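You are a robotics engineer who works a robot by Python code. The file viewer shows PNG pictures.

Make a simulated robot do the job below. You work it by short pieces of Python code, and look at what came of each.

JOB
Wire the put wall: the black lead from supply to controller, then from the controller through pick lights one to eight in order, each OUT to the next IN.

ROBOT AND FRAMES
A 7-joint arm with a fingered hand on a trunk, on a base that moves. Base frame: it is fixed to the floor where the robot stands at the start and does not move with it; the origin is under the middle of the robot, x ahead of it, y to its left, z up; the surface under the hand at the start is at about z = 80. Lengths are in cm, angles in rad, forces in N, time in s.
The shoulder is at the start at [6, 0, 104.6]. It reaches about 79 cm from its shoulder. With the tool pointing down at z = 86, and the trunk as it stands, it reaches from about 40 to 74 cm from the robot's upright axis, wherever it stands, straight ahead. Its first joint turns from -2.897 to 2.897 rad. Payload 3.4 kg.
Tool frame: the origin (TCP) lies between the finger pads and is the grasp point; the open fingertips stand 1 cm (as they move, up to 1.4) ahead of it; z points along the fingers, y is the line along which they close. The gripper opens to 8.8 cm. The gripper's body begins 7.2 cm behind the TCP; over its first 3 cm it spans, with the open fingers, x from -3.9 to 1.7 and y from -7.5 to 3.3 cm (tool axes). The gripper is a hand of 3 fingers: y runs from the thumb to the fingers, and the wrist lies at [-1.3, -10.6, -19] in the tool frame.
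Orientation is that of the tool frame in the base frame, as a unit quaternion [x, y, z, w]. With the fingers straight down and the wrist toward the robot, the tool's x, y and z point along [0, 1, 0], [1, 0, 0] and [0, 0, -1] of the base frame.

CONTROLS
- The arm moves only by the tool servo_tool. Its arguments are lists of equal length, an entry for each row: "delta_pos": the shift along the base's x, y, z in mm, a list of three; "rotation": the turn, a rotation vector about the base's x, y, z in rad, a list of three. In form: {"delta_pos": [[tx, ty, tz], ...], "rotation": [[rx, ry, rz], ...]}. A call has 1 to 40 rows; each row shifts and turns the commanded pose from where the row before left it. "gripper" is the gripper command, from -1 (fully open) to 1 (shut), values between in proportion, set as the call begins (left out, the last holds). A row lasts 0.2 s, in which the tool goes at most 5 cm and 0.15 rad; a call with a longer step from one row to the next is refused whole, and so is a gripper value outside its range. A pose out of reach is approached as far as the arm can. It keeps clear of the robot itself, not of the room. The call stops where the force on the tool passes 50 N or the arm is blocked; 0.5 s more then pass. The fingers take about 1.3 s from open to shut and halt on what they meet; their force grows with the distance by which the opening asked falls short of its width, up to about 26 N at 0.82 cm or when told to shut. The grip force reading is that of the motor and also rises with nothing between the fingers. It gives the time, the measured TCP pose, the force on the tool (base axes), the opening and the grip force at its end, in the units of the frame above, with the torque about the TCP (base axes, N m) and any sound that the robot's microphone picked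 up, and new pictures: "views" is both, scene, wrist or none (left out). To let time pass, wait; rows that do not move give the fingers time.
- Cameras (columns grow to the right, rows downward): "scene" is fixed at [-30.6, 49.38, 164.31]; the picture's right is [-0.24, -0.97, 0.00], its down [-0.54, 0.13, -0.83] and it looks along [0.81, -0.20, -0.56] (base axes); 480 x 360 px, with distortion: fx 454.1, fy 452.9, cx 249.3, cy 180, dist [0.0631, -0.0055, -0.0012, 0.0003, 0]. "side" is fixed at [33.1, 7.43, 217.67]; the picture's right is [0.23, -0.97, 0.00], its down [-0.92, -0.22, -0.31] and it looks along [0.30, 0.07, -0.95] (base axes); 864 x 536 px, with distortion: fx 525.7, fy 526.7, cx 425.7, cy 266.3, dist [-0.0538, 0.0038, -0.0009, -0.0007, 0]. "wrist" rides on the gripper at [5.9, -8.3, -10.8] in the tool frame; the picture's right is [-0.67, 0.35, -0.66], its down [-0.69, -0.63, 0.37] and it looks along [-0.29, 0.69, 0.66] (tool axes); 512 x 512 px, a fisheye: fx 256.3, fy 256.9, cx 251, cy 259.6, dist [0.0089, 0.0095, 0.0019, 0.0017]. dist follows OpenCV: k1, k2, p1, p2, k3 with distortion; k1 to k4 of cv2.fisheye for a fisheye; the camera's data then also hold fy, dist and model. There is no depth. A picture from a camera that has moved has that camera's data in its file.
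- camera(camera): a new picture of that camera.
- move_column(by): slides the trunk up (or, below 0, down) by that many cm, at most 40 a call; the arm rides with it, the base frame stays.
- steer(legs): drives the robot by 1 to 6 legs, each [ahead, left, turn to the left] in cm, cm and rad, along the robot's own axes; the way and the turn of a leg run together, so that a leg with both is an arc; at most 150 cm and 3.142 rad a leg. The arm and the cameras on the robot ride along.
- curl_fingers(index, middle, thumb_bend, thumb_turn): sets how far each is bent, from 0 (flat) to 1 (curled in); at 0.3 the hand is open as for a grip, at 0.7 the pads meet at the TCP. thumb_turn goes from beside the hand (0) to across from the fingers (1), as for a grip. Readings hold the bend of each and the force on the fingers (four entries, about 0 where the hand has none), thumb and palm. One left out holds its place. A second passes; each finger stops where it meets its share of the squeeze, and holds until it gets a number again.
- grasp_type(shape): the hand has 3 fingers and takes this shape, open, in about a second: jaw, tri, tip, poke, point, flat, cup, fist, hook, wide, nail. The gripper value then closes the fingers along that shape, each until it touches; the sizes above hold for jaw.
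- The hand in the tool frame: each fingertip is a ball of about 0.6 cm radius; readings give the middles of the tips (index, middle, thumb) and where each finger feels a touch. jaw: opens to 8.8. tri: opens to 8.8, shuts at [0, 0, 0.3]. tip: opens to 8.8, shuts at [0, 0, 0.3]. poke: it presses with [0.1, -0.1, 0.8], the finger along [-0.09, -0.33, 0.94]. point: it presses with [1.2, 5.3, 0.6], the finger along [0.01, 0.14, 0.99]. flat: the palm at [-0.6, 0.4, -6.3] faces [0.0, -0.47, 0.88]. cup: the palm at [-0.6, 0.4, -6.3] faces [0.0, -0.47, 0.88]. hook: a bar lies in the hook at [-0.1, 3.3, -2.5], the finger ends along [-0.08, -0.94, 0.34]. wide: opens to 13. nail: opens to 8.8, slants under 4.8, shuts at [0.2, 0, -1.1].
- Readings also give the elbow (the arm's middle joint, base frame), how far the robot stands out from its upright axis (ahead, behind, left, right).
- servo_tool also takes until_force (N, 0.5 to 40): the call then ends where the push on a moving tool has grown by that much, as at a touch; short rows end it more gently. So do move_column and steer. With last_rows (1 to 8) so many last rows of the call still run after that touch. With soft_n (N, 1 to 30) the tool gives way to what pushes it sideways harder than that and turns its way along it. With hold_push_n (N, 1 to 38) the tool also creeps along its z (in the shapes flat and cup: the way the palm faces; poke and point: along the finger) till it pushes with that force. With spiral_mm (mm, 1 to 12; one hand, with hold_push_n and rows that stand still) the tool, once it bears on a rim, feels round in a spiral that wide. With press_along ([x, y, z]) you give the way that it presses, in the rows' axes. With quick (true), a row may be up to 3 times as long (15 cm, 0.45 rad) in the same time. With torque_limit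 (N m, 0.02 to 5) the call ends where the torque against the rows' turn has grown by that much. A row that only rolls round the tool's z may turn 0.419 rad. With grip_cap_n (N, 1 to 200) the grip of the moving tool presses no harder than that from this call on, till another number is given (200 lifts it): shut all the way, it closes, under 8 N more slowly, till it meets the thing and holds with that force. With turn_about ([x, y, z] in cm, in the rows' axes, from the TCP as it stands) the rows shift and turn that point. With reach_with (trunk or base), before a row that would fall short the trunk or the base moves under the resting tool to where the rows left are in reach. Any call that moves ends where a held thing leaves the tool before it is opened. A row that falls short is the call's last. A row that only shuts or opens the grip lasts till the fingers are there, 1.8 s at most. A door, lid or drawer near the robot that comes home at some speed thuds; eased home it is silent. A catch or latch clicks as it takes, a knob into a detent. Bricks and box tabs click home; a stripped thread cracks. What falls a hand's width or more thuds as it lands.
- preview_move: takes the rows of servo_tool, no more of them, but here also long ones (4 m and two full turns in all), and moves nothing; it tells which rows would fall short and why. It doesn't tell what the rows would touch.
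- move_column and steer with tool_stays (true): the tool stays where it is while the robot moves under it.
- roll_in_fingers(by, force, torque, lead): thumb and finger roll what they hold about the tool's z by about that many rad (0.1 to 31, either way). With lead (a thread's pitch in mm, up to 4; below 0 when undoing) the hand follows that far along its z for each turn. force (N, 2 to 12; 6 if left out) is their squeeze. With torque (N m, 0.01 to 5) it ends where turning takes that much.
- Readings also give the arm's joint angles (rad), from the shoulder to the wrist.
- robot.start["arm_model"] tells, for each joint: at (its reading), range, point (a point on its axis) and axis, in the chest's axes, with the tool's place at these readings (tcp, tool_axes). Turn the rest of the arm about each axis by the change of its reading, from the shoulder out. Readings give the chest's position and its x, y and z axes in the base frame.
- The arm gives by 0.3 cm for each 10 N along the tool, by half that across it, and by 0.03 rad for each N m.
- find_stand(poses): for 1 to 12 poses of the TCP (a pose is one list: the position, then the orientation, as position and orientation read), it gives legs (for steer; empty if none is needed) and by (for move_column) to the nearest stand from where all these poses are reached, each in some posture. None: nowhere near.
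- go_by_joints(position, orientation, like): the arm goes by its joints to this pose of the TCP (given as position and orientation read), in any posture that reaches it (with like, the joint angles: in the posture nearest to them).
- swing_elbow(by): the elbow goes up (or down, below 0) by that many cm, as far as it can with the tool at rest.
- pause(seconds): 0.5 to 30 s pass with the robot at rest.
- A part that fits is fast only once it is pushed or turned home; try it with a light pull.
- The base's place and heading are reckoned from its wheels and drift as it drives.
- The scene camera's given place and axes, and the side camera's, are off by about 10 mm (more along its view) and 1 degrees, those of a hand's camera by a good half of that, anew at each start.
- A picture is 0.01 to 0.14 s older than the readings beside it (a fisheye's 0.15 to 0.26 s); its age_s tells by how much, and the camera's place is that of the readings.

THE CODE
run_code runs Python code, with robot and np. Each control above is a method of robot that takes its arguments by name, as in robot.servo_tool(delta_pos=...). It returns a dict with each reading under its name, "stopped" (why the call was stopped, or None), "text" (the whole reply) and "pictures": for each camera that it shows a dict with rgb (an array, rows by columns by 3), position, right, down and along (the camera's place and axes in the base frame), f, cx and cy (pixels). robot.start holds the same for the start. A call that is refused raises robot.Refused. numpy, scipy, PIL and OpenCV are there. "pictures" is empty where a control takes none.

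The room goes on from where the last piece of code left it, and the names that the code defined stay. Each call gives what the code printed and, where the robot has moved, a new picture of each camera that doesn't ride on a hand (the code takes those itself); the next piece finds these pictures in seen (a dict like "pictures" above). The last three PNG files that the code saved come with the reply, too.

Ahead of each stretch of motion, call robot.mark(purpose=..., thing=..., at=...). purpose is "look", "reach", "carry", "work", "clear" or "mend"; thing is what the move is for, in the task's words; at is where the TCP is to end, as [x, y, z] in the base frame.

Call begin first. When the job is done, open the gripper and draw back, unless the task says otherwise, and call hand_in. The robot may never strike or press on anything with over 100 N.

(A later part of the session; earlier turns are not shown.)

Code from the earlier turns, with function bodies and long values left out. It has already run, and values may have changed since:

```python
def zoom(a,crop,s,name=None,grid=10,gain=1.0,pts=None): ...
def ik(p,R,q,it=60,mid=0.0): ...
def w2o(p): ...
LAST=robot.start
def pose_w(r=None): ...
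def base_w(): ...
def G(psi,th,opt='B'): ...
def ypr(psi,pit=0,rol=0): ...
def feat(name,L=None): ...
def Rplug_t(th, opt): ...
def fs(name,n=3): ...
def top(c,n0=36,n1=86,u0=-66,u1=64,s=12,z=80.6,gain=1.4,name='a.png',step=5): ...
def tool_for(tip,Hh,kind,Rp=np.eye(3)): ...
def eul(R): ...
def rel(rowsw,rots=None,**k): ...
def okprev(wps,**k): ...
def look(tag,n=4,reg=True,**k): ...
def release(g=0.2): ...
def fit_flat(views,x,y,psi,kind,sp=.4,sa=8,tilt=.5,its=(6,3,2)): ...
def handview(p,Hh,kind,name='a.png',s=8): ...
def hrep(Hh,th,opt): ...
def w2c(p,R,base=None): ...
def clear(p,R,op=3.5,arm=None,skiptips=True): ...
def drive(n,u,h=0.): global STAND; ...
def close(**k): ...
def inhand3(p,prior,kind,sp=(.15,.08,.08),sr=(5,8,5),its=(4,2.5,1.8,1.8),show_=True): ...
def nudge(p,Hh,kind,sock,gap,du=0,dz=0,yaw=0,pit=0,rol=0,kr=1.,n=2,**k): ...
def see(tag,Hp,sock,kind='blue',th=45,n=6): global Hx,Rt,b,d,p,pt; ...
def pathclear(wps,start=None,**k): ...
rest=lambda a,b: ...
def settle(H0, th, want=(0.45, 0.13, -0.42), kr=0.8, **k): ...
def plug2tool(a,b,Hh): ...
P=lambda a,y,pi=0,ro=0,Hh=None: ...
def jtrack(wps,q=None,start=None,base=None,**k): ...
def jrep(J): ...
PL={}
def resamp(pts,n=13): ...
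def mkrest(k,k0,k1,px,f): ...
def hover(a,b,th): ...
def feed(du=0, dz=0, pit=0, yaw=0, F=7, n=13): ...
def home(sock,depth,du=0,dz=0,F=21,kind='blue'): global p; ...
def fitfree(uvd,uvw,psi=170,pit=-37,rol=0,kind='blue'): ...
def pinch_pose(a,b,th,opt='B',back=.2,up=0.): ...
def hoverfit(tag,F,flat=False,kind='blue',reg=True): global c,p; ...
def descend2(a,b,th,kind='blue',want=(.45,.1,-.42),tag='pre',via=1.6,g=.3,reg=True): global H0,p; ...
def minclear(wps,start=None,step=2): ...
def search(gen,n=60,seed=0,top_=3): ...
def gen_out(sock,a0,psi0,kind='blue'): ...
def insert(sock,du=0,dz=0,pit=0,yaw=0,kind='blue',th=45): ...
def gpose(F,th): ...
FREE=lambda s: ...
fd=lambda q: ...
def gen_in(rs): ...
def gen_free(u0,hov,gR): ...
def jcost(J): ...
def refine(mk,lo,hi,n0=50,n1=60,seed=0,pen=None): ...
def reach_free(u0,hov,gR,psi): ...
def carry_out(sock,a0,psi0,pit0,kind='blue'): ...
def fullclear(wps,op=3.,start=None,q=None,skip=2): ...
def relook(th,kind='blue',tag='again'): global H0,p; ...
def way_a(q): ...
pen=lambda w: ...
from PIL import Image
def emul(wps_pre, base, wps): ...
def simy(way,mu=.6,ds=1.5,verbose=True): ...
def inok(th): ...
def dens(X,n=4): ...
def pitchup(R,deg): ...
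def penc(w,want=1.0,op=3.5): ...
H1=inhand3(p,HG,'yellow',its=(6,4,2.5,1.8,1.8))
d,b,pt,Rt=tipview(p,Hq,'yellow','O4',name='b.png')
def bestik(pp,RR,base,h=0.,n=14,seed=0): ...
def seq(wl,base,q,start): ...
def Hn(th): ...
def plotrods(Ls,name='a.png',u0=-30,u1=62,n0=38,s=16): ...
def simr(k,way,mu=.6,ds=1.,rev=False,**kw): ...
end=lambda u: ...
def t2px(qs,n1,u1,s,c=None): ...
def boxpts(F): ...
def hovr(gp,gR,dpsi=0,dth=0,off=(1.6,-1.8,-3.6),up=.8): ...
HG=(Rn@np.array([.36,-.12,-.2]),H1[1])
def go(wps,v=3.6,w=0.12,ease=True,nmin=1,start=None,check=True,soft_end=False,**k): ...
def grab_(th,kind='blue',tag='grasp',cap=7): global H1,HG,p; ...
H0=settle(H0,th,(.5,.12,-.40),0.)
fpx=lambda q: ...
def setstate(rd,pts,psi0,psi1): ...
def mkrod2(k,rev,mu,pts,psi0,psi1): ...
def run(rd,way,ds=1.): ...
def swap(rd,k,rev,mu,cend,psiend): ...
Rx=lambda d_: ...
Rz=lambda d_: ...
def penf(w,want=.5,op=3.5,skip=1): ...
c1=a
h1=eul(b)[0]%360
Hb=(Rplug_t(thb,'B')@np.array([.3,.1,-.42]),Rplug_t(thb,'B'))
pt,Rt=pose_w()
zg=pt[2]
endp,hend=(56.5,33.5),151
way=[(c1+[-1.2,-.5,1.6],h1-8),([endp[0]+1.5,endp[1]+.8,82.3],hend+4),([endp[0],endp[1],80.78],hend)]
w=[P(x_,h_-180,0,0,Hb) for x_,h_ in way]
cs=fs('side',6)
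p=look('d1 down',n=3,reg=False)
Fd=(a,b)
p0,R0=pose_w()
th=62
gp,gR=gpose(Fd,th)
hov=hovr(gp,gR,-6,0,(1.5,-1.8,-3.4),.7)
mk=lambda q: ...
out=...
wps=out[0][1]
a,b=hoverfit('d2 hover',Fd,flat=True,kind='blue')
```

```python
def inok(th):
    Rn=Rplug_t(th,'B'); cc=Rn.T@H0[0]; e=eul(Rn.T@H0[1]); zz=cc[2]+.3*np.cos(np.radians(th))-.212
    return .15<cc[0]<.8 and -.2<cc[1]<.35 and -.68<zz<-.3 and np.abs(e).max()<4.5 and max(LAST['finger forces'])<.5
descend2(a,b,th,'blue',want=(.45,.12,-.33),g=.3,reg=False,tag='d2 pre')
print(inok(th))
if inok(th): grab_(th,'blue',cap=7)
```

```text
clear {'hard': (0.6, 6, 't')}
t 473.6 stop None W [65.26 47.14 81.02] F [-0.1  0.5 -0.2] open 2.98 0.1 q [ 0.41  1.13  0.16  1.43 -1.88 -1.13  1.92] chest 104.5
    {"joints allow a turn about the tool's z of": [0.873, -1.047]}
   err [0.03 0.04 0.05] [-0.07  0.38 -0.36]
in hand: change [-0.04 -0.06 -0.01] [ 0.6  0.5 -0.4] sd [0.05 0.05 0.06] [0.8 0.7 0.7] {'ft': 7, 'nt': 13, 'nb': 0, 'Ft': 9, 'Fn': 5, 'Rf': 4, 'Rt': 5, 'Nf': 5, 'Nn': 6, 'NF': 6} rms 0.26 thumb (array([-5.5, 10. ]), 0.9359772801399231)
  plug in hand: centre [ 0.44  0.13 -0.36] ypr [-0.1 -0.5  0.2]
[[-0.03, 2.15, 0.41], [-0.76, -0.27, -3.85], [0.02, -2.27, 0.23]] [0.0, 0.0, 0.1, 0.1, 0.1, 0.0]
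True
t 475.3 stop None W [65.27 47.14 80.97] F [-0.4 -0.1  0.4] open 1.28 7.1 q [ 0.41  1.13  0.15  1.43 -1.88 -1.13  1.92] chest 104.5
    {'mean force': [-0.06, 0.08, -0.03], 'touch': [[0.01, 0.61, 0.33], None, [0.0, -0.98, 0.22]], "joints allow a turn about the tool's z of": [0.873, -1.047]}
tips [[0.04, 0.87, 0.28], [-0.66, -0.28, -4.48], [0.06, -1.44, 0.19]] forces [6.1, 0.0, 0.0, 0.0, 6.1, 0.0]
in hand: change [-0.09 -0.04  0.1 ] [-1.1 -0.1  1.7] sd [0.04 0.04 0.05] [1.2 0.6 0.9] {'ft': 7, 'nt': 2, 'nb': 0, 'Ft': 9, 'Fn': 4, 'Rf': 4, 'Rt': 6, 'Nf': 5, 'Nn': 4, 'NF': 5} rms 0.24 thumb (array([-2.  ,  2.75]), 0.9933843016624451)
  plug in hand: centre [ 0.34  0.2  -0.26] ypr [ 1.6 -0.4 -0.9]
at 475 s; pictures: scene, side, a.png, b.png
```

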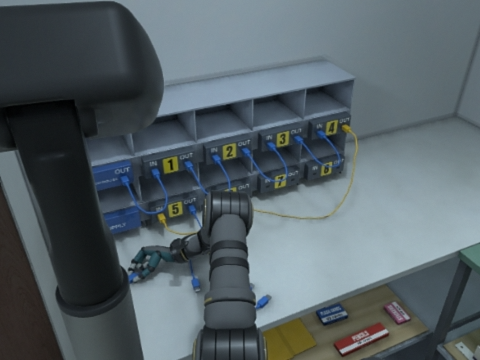

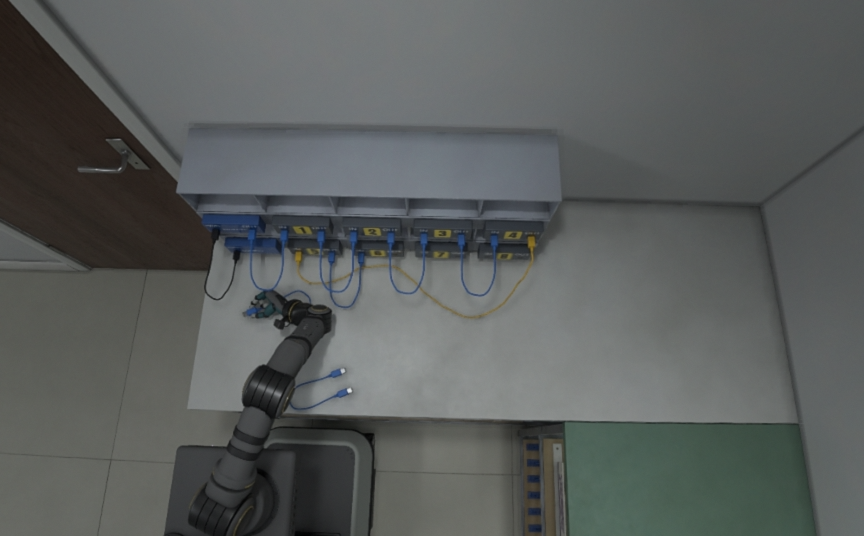

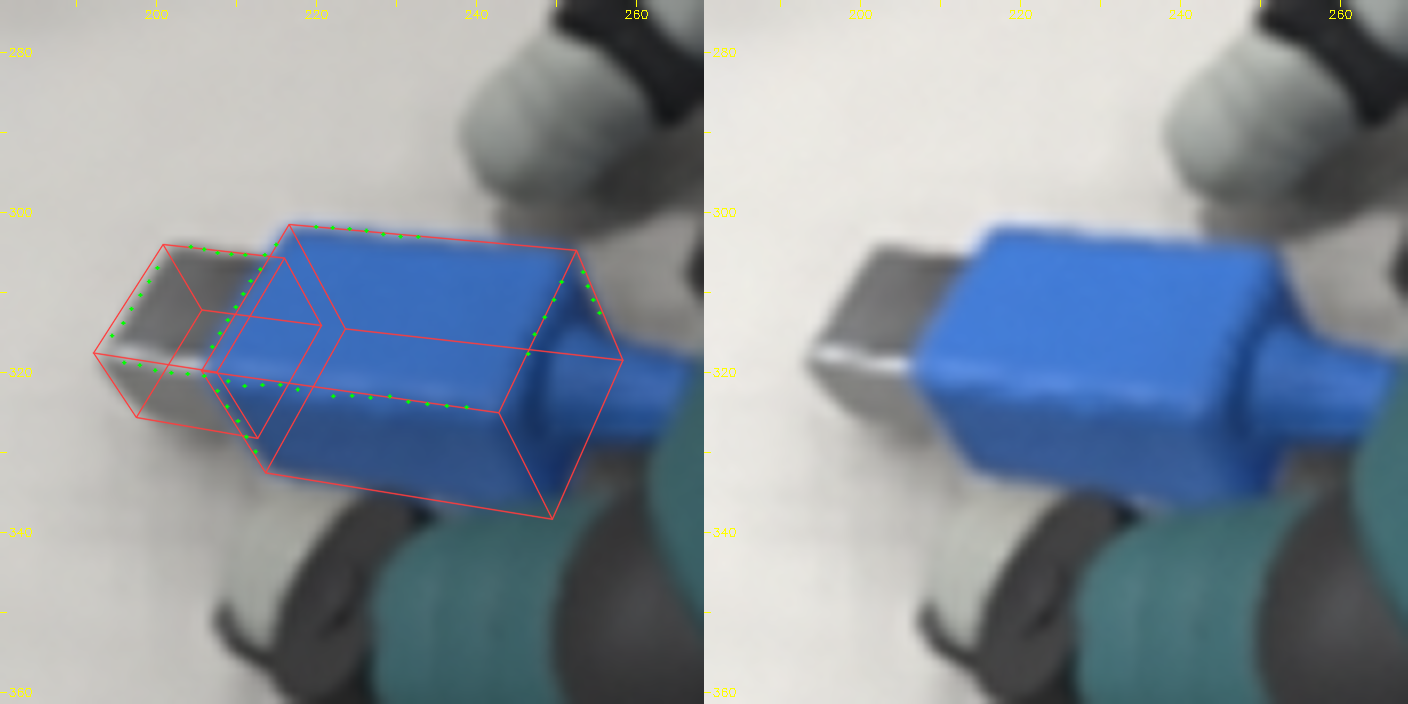

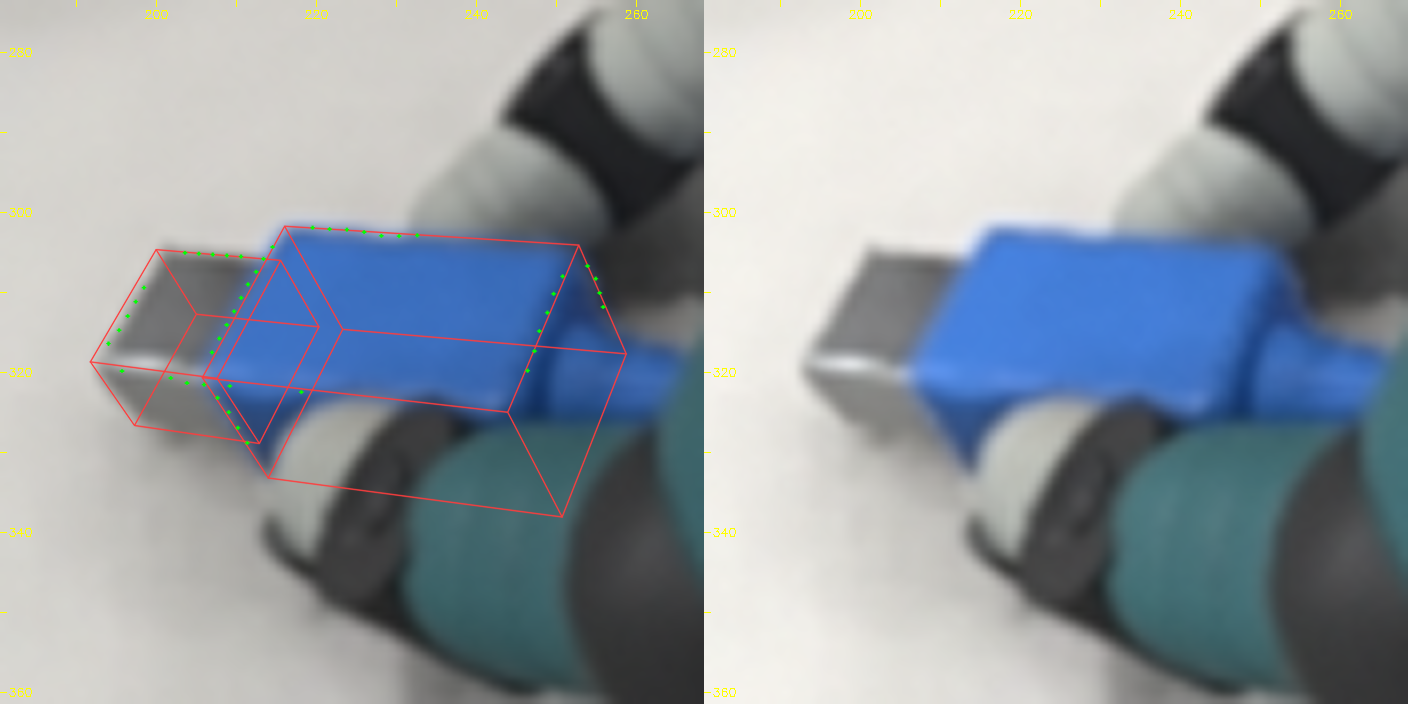

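```python
Hh=Hn(62); Ls=[]
cands={'A':[([44.8,19.5,84.5],-58),([54,6,87],-45),([66,-5,86.5],-30),([73,-13,85],-12)],
'B':[([45.5,20,84.5],-55),([57,9,87],-40),([67,-5,86.5],-45),([73.5,-13.5,85],-15)],
'C':[([44.8,19.5,84.5],-58),([52,2,87],-35),([64,-6,86.5],-10),([73,-13,85],-10)]}
for nm,w in cands.items():
    for mu in (.33,.5):
        rd,o=simr('g',w+[([76,-15.7,85.2],0),([79.4,-15.7,85.3],0)],mu); f_=rd.free(); print(nm,mu,f_[0].round(1),f_[1].round(0),[x_[-1,:2].round(0).tolist() for x_ in o])
        if mu==.33 and nm=='A': Ls+=o[1:4]
        if mu==.33: Ls.append(o[-1])
plotrods(Ls,u0=-30,u1=45,s=18)
qI=np.array([.6,1.,.4,1.6,.9,-1.,.5])
for u0 in (10,14,18):
    base=(12.5,u0,104.4); print(u0)
    tO=tool_for(feat('O6')+[1.2,0,0],Hh,'blue'); qq,e,_=ik(*w2c(*tO,base),qI,60)
    gp_,gR_=gpose(PL['g2'],62); hv=hovr(gp_,gR_,6,0,(1.4,-1.2,-3.2),.5)
    Ff=(np.array([60.5,-2,80.68]),ypr(np.radians(115))); gp2,gR2=gpose(Ff,62); hv2=hovr(gp2,gR2,-6)
    tI=tool_for(feat('I8')+[1.2,0,0],Hh,'blue'); tO7=tool_for(feat('O7')+[1.2,0,0],Hh,'blue')
    wl=[[(tO[0]+[-8.5,0,1.3],G(0,72)),([56,17,87],G(-35,55)),hv,(gp_,gR_)],
        [P(x_,h_,0,0,Hh) for x_,h_ in cands['A']]+[tI],
        [(tI[0]+[-7,3,1.3],G(10,72)),([66,-7,88],G(50,66)),hv2,(gp2,gR2)],
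        [P([61,-2.5,84],103,0,0,Hh),P([64,-4,86],50,0,0,Hh),P([71,-7,84.8],10,0,0,Hh),tO7]]
    for J in seq(wl,base,qq,tO): print('   ',end=''); jrep(J)
```

```text
A 0.33 [63.6 -0.2 80.7] [101.  -0.  -0.] [[49.0, 23.0], [52.0, 21.0], [55.0, 16.0], [60.0, 6.0], [63.0, 1.0], [64.0, -0.0]]
A 0.5 [62.2  0.6 80.7] [108.  -0.  -0.] [[49.0, 23.0], [50.0, 21.0], [54.0, 16.0], [59.0, 6.0], [61.0, 2.0], [62.0, 1.0]]
B 0.33 [64.8  0.4 80.7] [96. -0. -0.] [[49.0, 23.0], [54.0, 21.0], [57.0, 17.0], [62.0, 6.0], [64.0, 1.0], [65.0, 0.0]]
B 0.5 [62.9  1.1 80.7] [106.  -0.  -0.] [[49.0, 23.0], [51.0, 21.0], [54.0, 17.0], [60.0, 7.0], [62.0, 2.0], [63.0, 1.0]]
C 0.33 [62.1 -1.  80.7] [107.  -0.  -0.] [[49.0, 23.0], [51.0, 21.0], [53.0, 12.0], [58.0, 4.0], [61.0, 0.0], [62.0, -1.0]]
C 0.5 [61.  -0.1 80.7] [113.  -0.  -0.] [[49.0, 23.0], [50.0, 21.0], [53.0, 14.0], [57.0, 5.0], [60.0, 1.0], [61.0, -0.0]]
10
   n 16 len 2.86 vmax 0.19 lim 0.03 err 0.0 q [-0.32  1.22  0.68  1.59  2.29 -1.91  1.41] elbow z min 6.0
   n 18 len 3.01 vmax 0.16 lim 0.1 err 0.0 q [ 0.51  1.01  0.23  1.48  0.62 -0.66  0.68] elbow z min 8.0
   n 20 len 4.26 vmax 0.23 lim 0.46 err 0.0 q [ 0.76  1.34  0.15  0.96 -2.26 -1.55  2.05] elbow z min 3.0
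   n 20 len 4.49 vmax 0.23 lim 0.4 err 0.01 q [ 0.46  0.99  0.38  1.59  0.74 -0.85  0.58] elbow z min 4.0
14
   n 16 len 2.85 vmax 0.18 lim 0.04 err 0.0 q [-0.14  1.23  0.75  1.74  2.19 -1.91  1.47] elbow z min 6.0
   n 18 len 3.09 vmax 0.15 lim 0.09 err 0.0 q [ 0.65  1.07  0.34  1.39  0.54 -0.62  0.6 ] elbow z min 8.0
   n 20 len 4.74 vmax 0.25 lim 0.35 err 0.01 q [ 0.84  1.51  0.29  0.65 -2.44 -1.66  2.18] elbow z min -2.0
   n 20 len 5.05 vmax 0.29 lim 0.35 err 0.01 q [ 0.64  1.05  0.51  1.55  0.63 -0.83  0.49] elbow z min 0.0
18
   n 16 len 2.89 vmax 0.18 lim 0.05 err 0.0 q [ 0.01  1.22  0.79  1.86  2.09 -1.9   1.48] elbow z min 7.0
   n 18 len 3.19 vmax 0.15 lim 0.1 err 0.0 q [ 0.75  1.14  0.39  1.27  0.49 -0.54  0.54] elbow z min 8.0
   n 20 len 5.63 vmax 0.44 lim 0.08 err 1.9 q [ 0.84  1.75  0.39  0.17 -2.55 -1.86  2.31] elbow z min -8.0
   n 20 len 7.27 vmax 1.38 lim 0.09 err 25.73 q [ 0.32  1.74  1.5   0.12 -2.57  0.78  2.46] elbow z min -8.0
at 475 s; pictures: a.png
```

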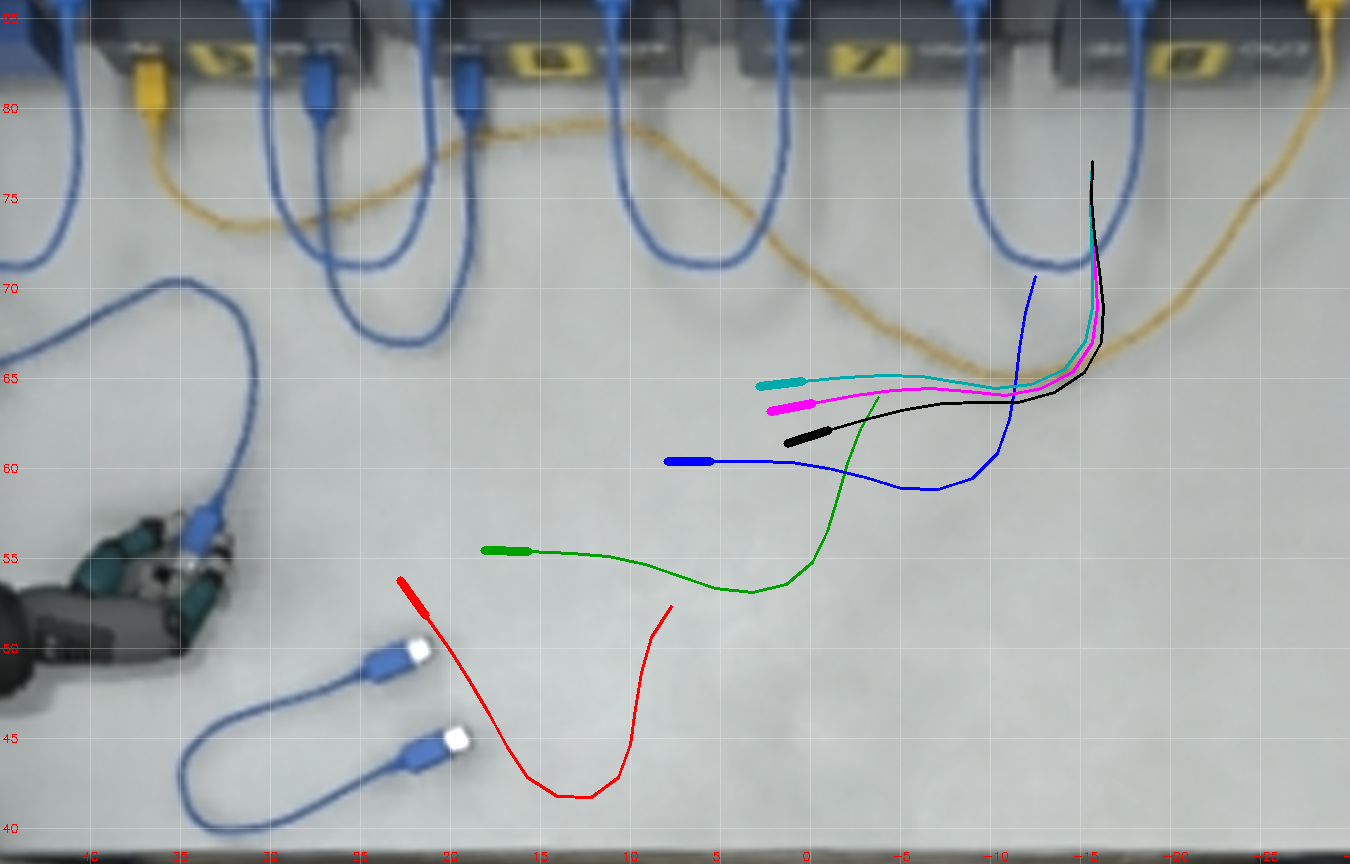

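```python
pt,Rt=pose_w(); a0=pt+Rt@H1[0]; e0=eul(Rt@H1[1]); bn,bu,bh=base_w()
w=[P(a0+[-.2,-.7,3.],e0[0]-10,2),P([63.8,44,87.8],70,5)]
jrep(jtrack(w)); print(fullclear(w,1.5)); m={}
for du in np.linspace(0,12.5-bu,30):
    for kk,vv in clear(w[-1][0]+[.4,du,0],w[-1][1],1.5).items(): m[kk]=min(m.get(kk,9),vv[0])
print(m); assert min(m.values())>1
tp,tR=tool_for(feat('I7')-[1.2,0,0],H1,'blue')
robot.mark(purpose='carry',thing='blue plug to light seven IN',at=[float(v) for v in w2o(tp)])
go(w,v=2.3,grip_cap_n=9)
drive(12.5,12.3,0.)
p=look('stand8',n=4); print(base_w(),pose_w()[0])
Hx=inhand3(p,(HG[0],H1[1]),'blue',sp=(.2,.08,.08),its=(6,4,2.5,1.8,1.8)); hrep(Hx,th,'B'); handview(p,Hx,'blue','b.png')
cs=fs('side',4); _=top(cs,38,86,-20,45,s=22)
```

```text
n 9 len 1.42 vmax 0.15 lim 0.37 err 0.0 q [ 0.64  0.68  0.32  2.2  -1.   -0.92  1.47] elbow z min 9.0
{'hard': ((2.6, 7, 't'), 2)}
{'hard': 7.4}
t 477.9 stop None W [63.88 43.57 88.  ] F [-0.2  0.4 -0.1] open 1.21 8.7 q [ 0.61  0.68  0.3   2.19 -1.   -0.93  1.48] chest 104.5
    {'touch': [[0.11, 0.56, 0.25], None, [0.02, -1.02, 0.21]], "joints allow a turn about the tool's z of": [0.698, -5.76]}
   err [ 0.02 -0.01 -0.02] [-0.07 -0.16  0.14]
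leg [  0.33 -27.96   0.01]
t 480.0 stop None W [64.25 15.9  88.07] F [ 0.4  0.1 -0.6] open 1.21 8.8 q [ 0.61  0.68  0.3   2.19 -1.   -0.93  1.48] chest 104.53
    {'touch': [[0.1, 0.64, 0.27], None, [0.1, -1.04, 0.18]]}
stand 8 [ 0.197 -0.213  1.03 ] change [-0.002 -0.091  0.296] sd [0.003 0.103 0.172] cost 12.5
   stand8 [ 0.    -0.001 -0.008  0.003 -0.002  0.   ] {'L1': 0.3, 'i1': 0.1, 'o1': 0.1, 'L2': 0.3, 'i2': 0.3, 'o2': 0.4, 'i3': 0.2, 'L5': 0.1, 'i5': 0.2, 'o5': 0.2, 'L6': 0.1, 'i6': 0.3, 'o6': 0.1, 'O6': 0.3, 'L7': 0.1, 'i7': 0.3, 'o7': 0.2, 'I7': 0.3, 'O7': 0.3, 'i8': 0.2, 'I8': 0.3, 'oC': 0.2, 'pS': 0.3}
(np.float64(12.873881130019965), np.float64(12.278659883568837), np.float64(0.002066693892205984)) [64.237 15.756 88.07 ]
in hand: change [-0.   -0.05  0.09] [-1.6 -3.1  0.1] sd [0.04 0.04 0.05] [1.  0.7 0.9] {'ft': 6, 'nt': 5, 'nb': 0, 'Ft': 9, 'Fn': 5, 'Rf': 4, 'Rt': 5, 'Nf': 6, 'Nn': 6, 'NF': 4} rms 0.23 thumb (array([-2. ,  1.5]), 0.9812902808189392)
  plug in hand: centre [ 0.39  0.17 -0.22] ypr [ 1.8  2.6 -2.5]
at 480 s; pictures: scene, side, b.png, a.png
```

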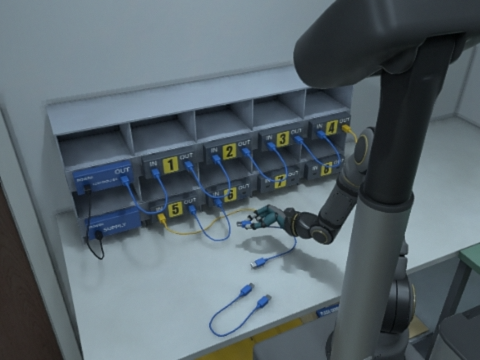

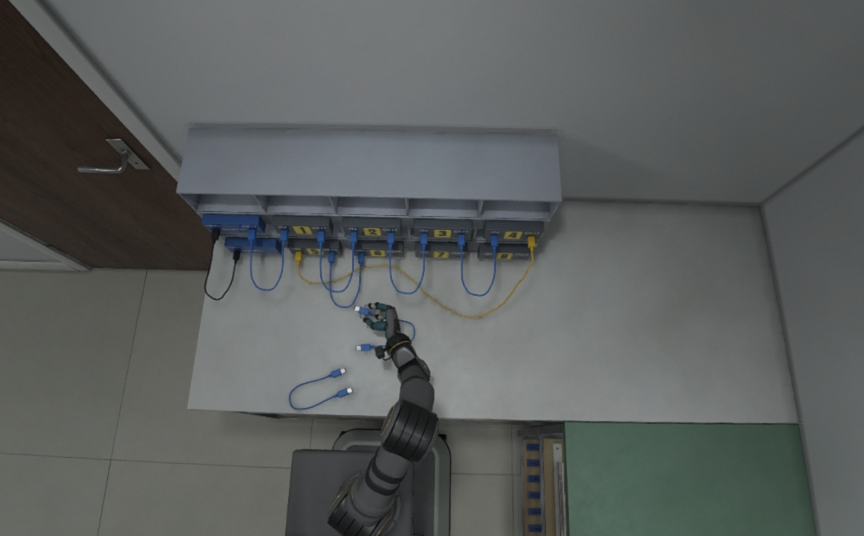

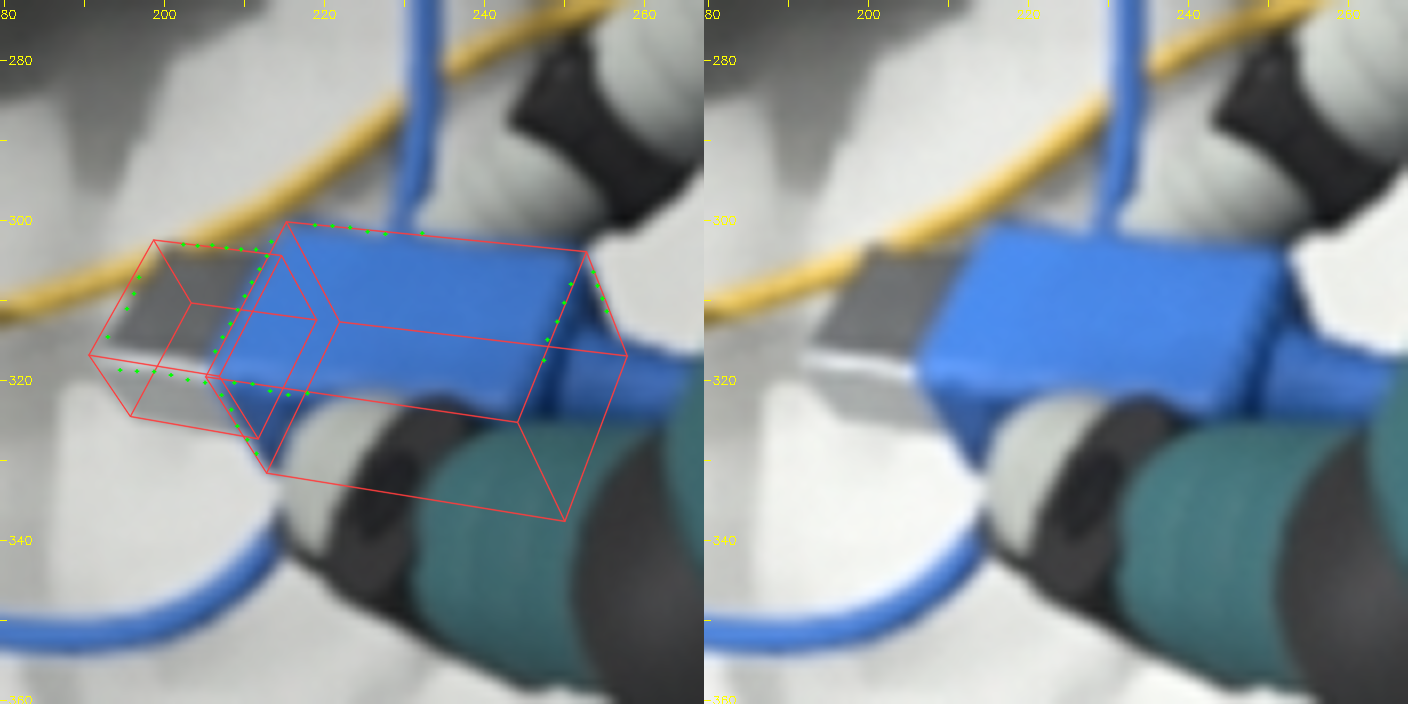

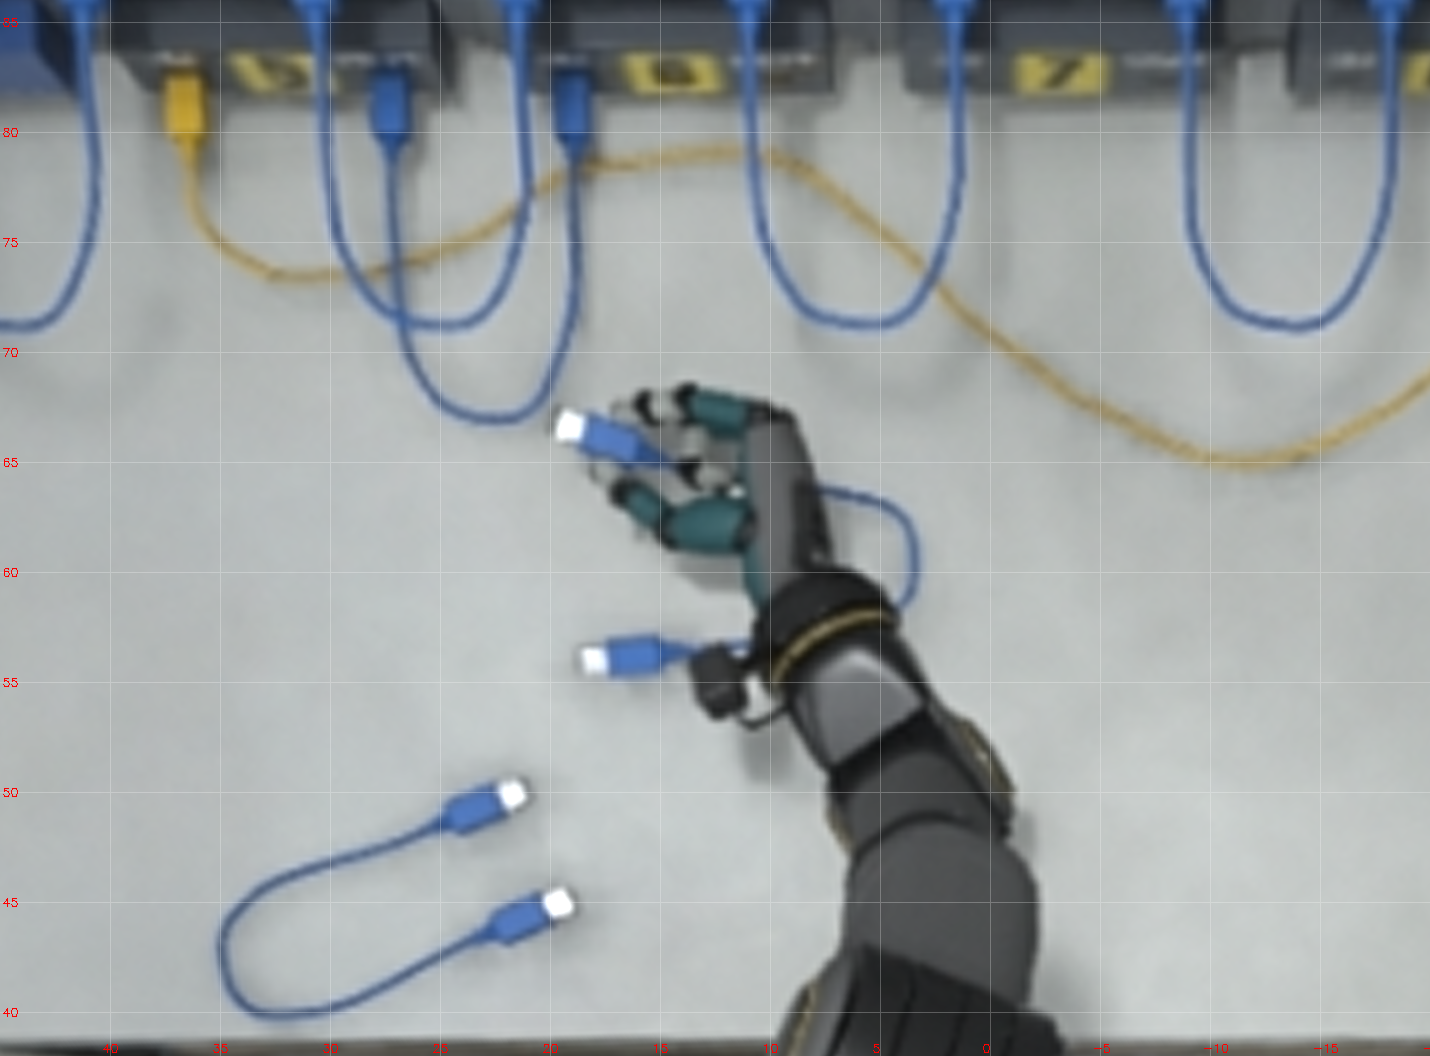

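```python
H1=Hx; pt,Rt=pose_w(); S=feat('I7'); Rf=ypr(*np.radians([-2,2,-1]))
mk=lambda q:[P([q[0],q[1],q[2]],q[3],q[4]),P([q[5],S[1]+q[6],q[7]],q[8],q[9],-1),P([74.3,S[1]+.1,85.],1,q[9]*.7,-1),tool_for(S-[1.2,0,0],H1,'blue',Rf)]
out=refine(mk,[65,7,85,35,0,69,.5,84.5,8,3],[69,12,88,55,8,72,4,86,25,10],n0=25,n1=35,pen=lambda w:penc(w,.5,1.5))
wps=out[0][1]; m=fullclear(wps,1.5); print(m)
assert min(v[0][0] for v in m.values())>-.2
go(wps,v=2.3,grip_cap_n=10.5,soft_end=True)
see('I7 front',H1,'I7','blue',th,n=4)
```

```text
4.39 [68. 10. 85. 42.  7. 71.  3. 85. 18.  7.]
n 13 len 2.32 vmax 0.19 lim 0.36 err 0.0 q [ 0.26  0.92  0.31  1.71  0.96 -0.97  0.63] elbow z min 13.0
    {'hard': 4.4, 'c': -0.1}
4.39 [66.  9. 85. 44.  7. 71.  3. 85. 20.  6.]
n 13 len 2.33 vmax 0.19 lim 0.32 err 0.0 q [ 0.26  0.92  0.32  1.71  0.95 -0.97  0.63] elbow z min 13.0
    {'hard': 4.4, 'c': -0.1}
{'hard': ((3.0, 11, '7'), 13), 'c': ((-0.2, 22), 13)}
Traceback (most recent call last):
  File "code236", line 5, in <module>
    assert min(v[0][0] for v in m.values())>-.2
           ^^^^^^^^^^^^^^^^^^^^^^^^^^^^^^^^^^^^
AssertionError
at 480 s; pictures: none, as the robot has not moved
```

```python
Rf=ypr(*np.radians([-2.5,3,-1])); wps=mk(out[0][2]); print(fullclear(wps,1.5))
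go(wps,v=2.3,grip_cap_n=10.5,soft_end=True)
see('I7 front',H1,'I7','blue',th,n=4)
```

```text
{'hard': ((3.0, 11, '7'), 13), 'c': ((0.0, 22), 12)}
t 483.5 stop None W [76.57  1.27 85.31] F [ 0.3 -0.4  0.2] open 1.24 10.5 q [ 0.25  0.92  0.32  1.7   0.96 -0.99  0.65] chest 104.53
    {'touch': [[0.13, 0.77, 0.33], None, [-0.07, -0.88, 0.2]], "joints allow a turn about the tool's z of": [3.84, -5.76]}
   err [-0.06 -0.01 -0.05] [-0.05  0.12 -0.04]
stand 8 [ 0.198 -0.22   0.996] change [ 0.001 -0.007 -0.033] sd [0.002 0.073 0.136] cost 23.4
   I7 front [ 0.028 -0.041  0.089  0.001 -0.001 -0.001] {'o3': 0.6, 'o6': 0.3, 'O6': 0.5, 'L7': 0.1, 'i7': 0.4, 'o7': 0.3, 'I7': 0.5, 'O7': 0.2, 'L8': 0.1, 'i8': 0.3, 'o8': 0.5, 'I8': 0.2, 'O8': 0.1}
in hand: change [ 0.   -0.09  0.07] [ 2.1 -2.  -0.3] sd [0.03 0.04 0.05] [1.  0.7 0.9] {'ft': 7, 'nt': 5, 'nb': 0, 'Ft': 9, 'Fn': 5, 'Rf': 4, 'Rt': 5, 'Nf': 4, 'Nn': 5, 'NF': 6} rms 0.25 thumb (array([-1.75,  1.25]), 0.9831905961036682)
  plug in hand: centre [ 0.39  0.13 -0.24] ypr [ 1.5  4.7 -0.4]
tip - socket [-1.26  0.02  0.06] plug ypr [-3.1  5.   1. ] | tool seen - read [-0.01  0.17  0.03]
[[0.11, 0.96, 0.28], [-0.67, -0.19, -4.97], [0.01, -1.34, 0.26]] [9.5, 0.0, 0.0, 0.0, 9.3, 0.0]
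at 484 s; pictures: scene, side, a.png
```

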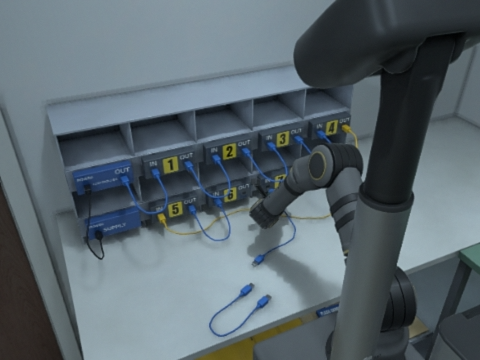

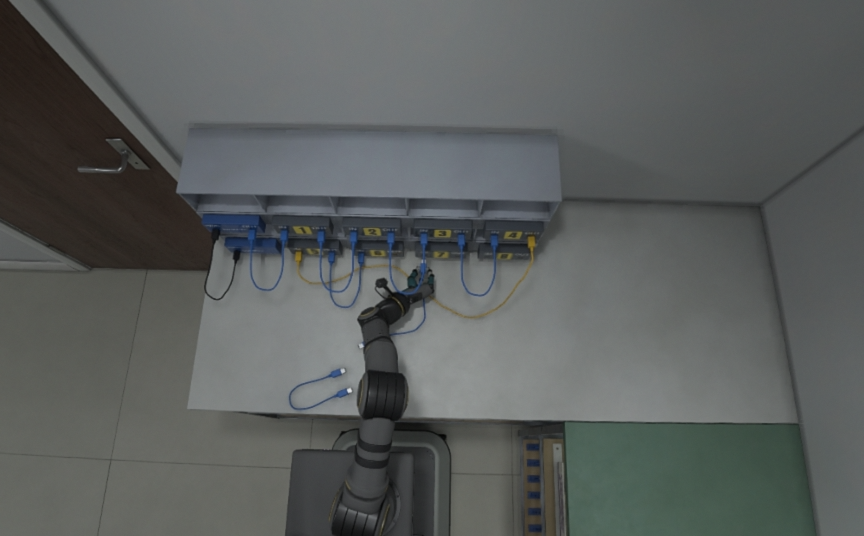

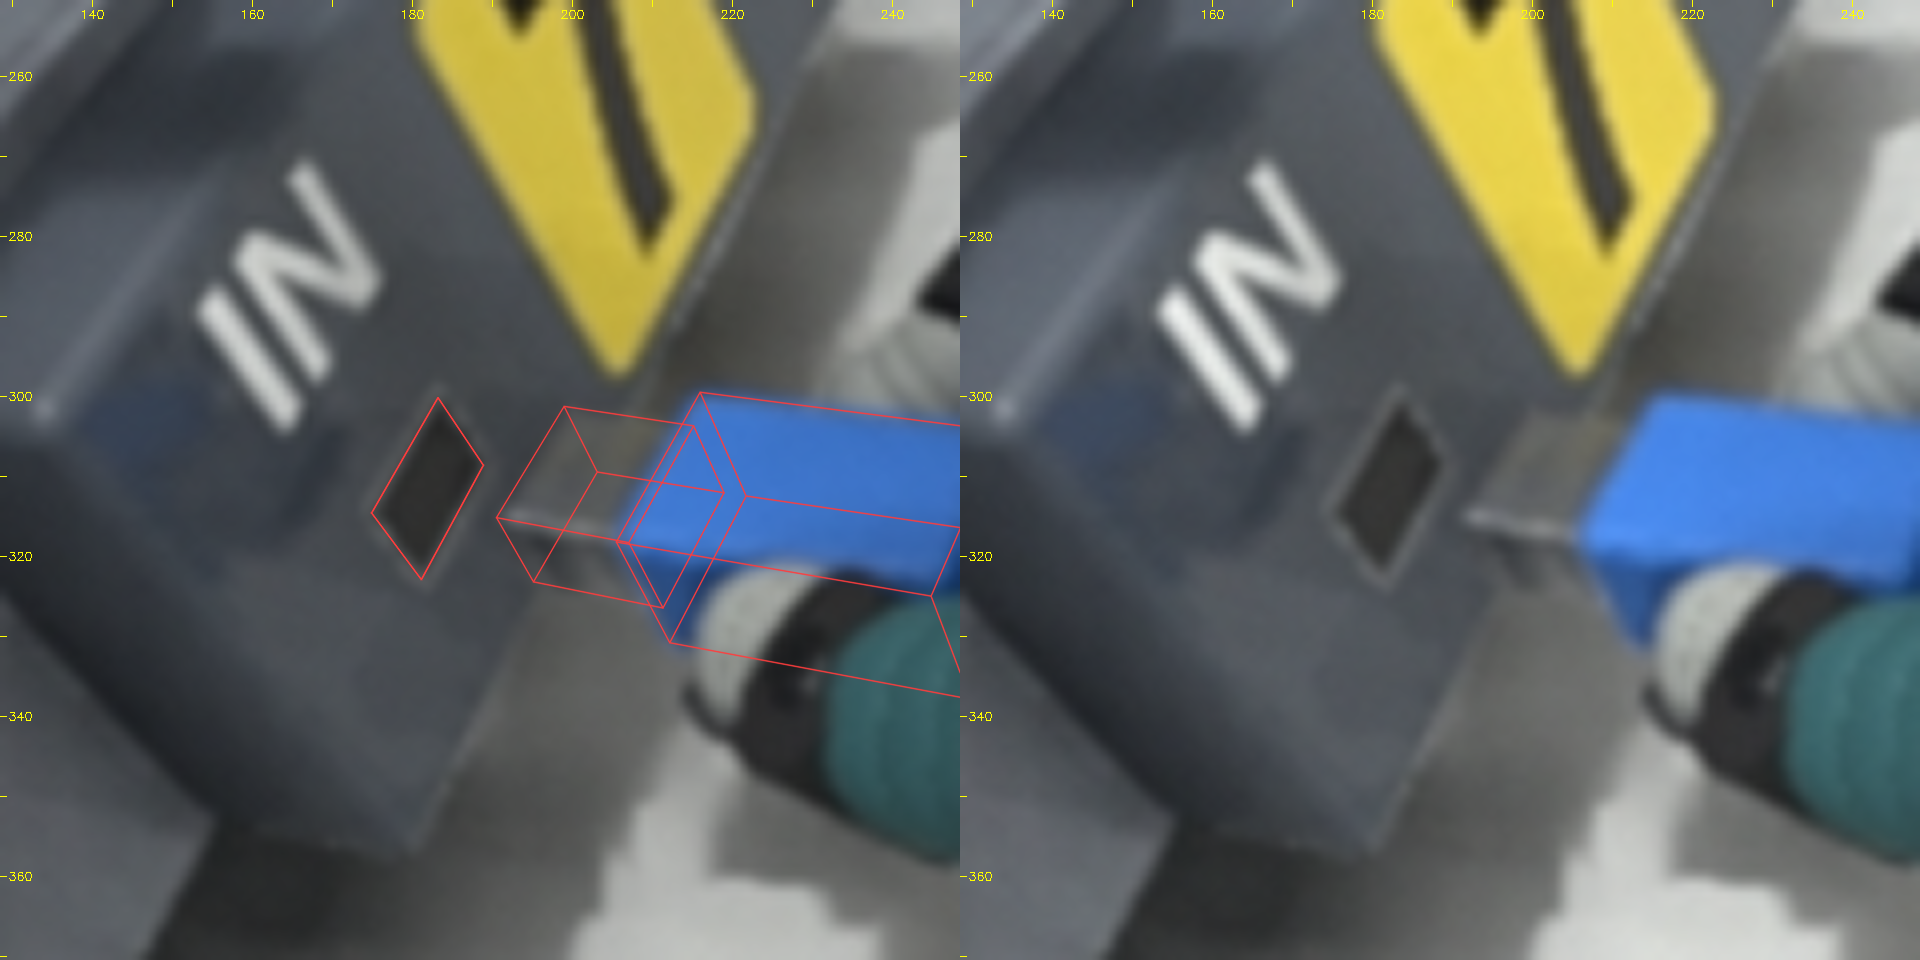

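```python
import inspect
robot.mark(purpose="carry", thing="blue lead's plug to pick light seven IN", at=[float(v) for v in w2o(feat('I7')-np.array([2.2,0,0]))] if True else None)
Hp=Hx
nudge(p,Hx,'blue','I7',.3,du=-.05,dz=-.05,yaw=-2.8,pit=1.5,rol=-1,n=3,kr=.95)
see('I7 near',Hx,'I7','blue',th)
```

```text
nudge [ 0.97 -0.07  0.06] [-1.8  3.4  0.2]
t 484.7 stop None W [77.56  1.27 85.55] F [0.1 0.6 0.4] open 1.24 10.8 q [ 0.24  0.94  0.31  1.64  1.03 -0.96  0.52] chest 104.53
    {'touch': [[0.01, 0.7, 0.29], None, [-0.07, -0.93, 0.18]], "joints allow a turn about the tool's z of": [3.84, -6.283]}
stand 8 [ 0.199 -0.216  0.992] change [ 0.     0.004 -0.005] sd [0.002 0.06  0.118] cost 31.8
   I7 near [ 0.001 -0.031  0.004  0.002 -0.003 -0.   ] {'o3': 0.7, 'o6': 0.4, 'O6': 0.5, 'L7': 0.1, 'i7': 0.4, 'o7': 0.2, 'O7': 0.4, 'L8': 0.1, 'i8': 0.3, 'I8': 0.3, 'O8': 0.2}
in hand: change [-0.01 -0.07  0.07] [-1.2 -1.1  0.6] sd [0.03 0.04 0.05] [1.2 0.7 1. ] {'ft': 7, 'nt': 4, 'nb': 0, 'Ft': 9, 'Fn': 4, 'Rf': 4, 'Rt': 6, 'Nf': 0, 'Nn': 5, 'NF': 5} rms 0.15 thumb (array([-1.5,  1.5]), 0.985641598701477)
  plug in hand: centre [ 0.38  0.14 -0.24] ypr [ 2.1  5.7 -1.7]
tip - socket [-0.27 -0.05 -0.  ] plug ypr [-2.4  2.9 -1.9] | tool seen - read [ 0.03  0.01 -0.15]
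[[0.11, 0.96, 0.28], [-0.67, -0.19, -4.97], [0.01, -1.34, 0.26]] [9.7, 0.0, 0.1, 0.0, 9.6, 0.0]
at 485 s; pictures: scene, side, a.png
```

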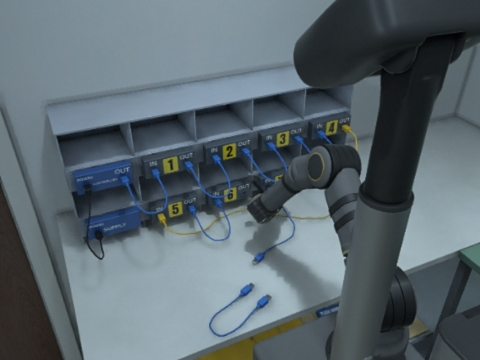

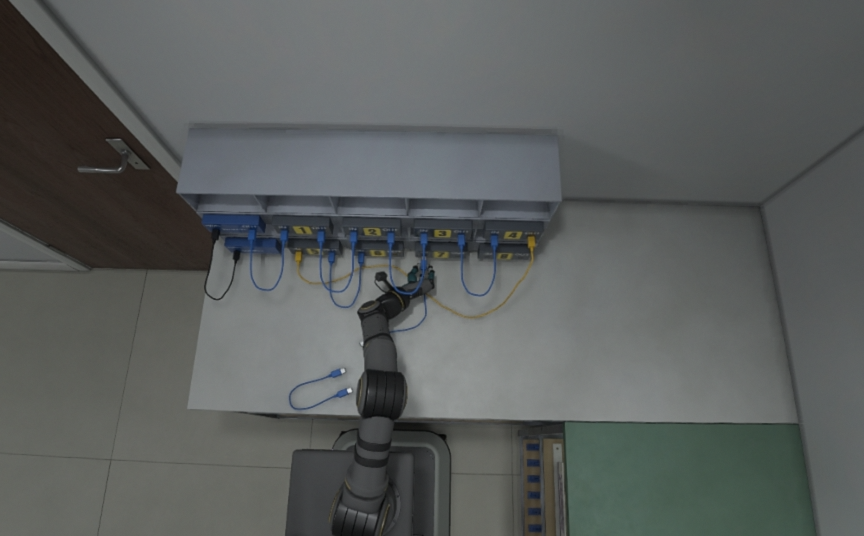

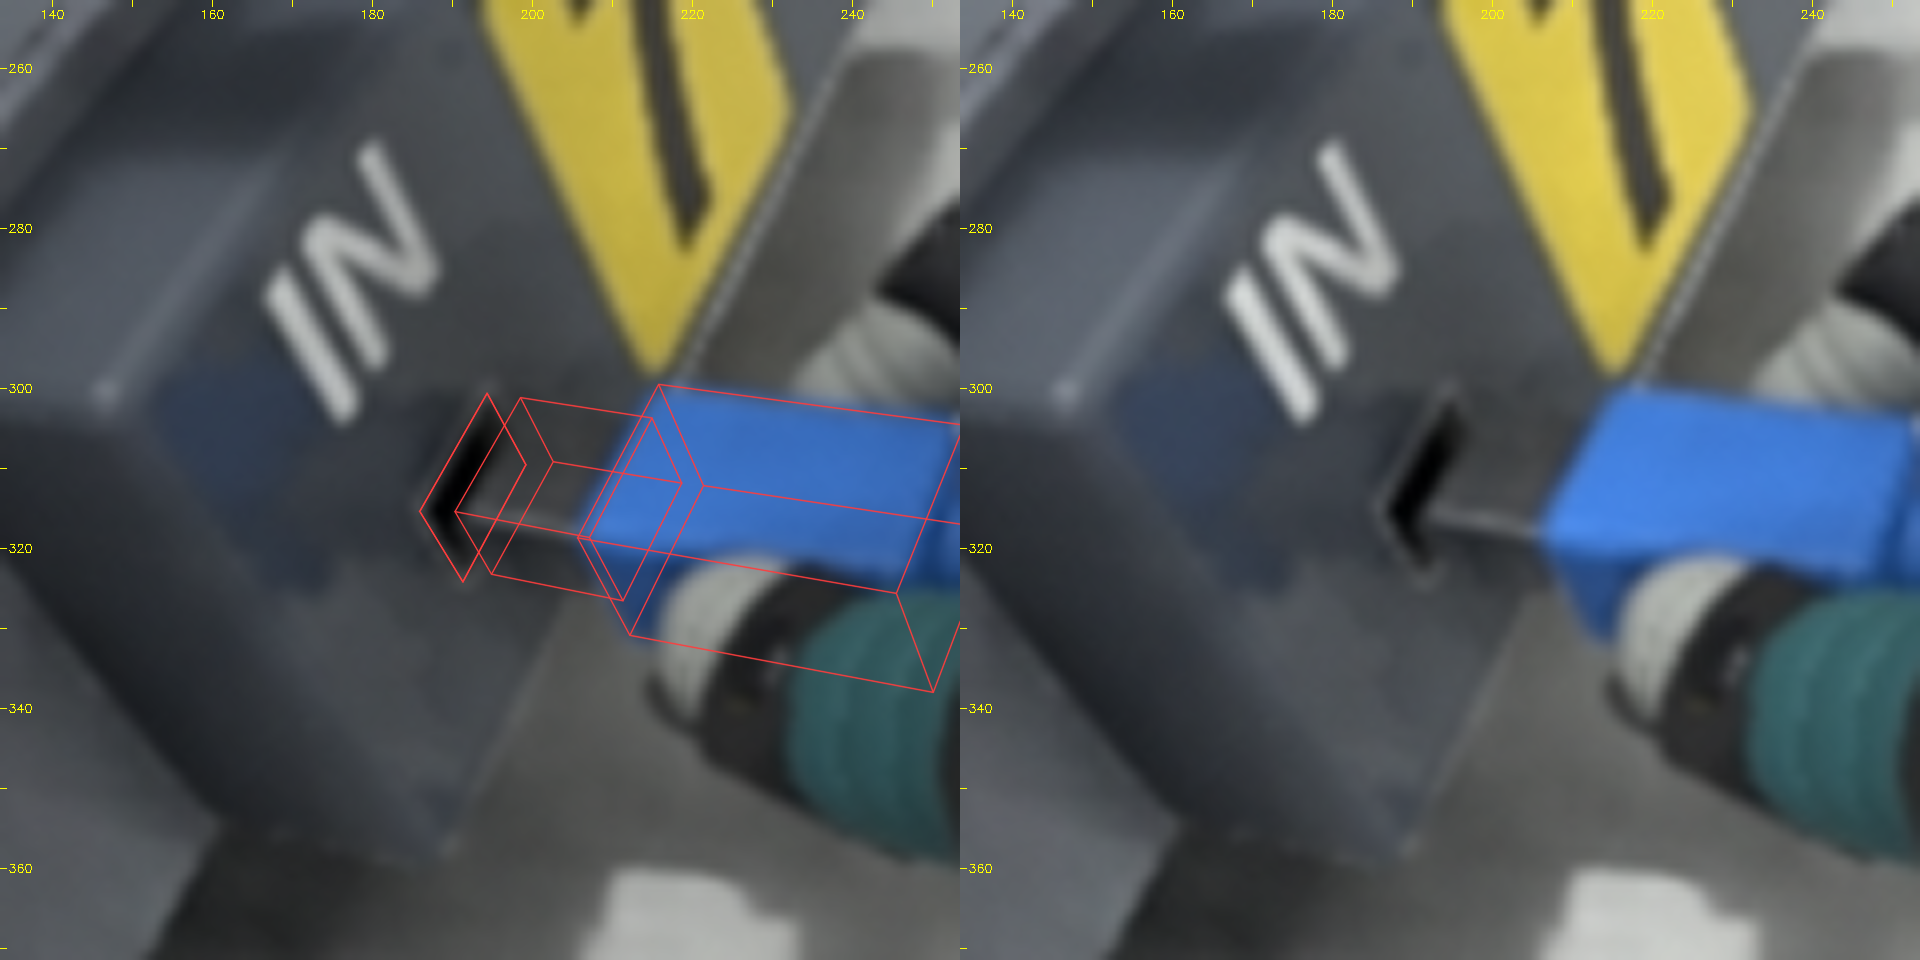

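```python
print(d, eul(b))
```

```text
[-0.27  -0.05  -0.004] [-2.351  2.912 -1.861]
at 485 s; pictures: none, as the robot has not moved
```

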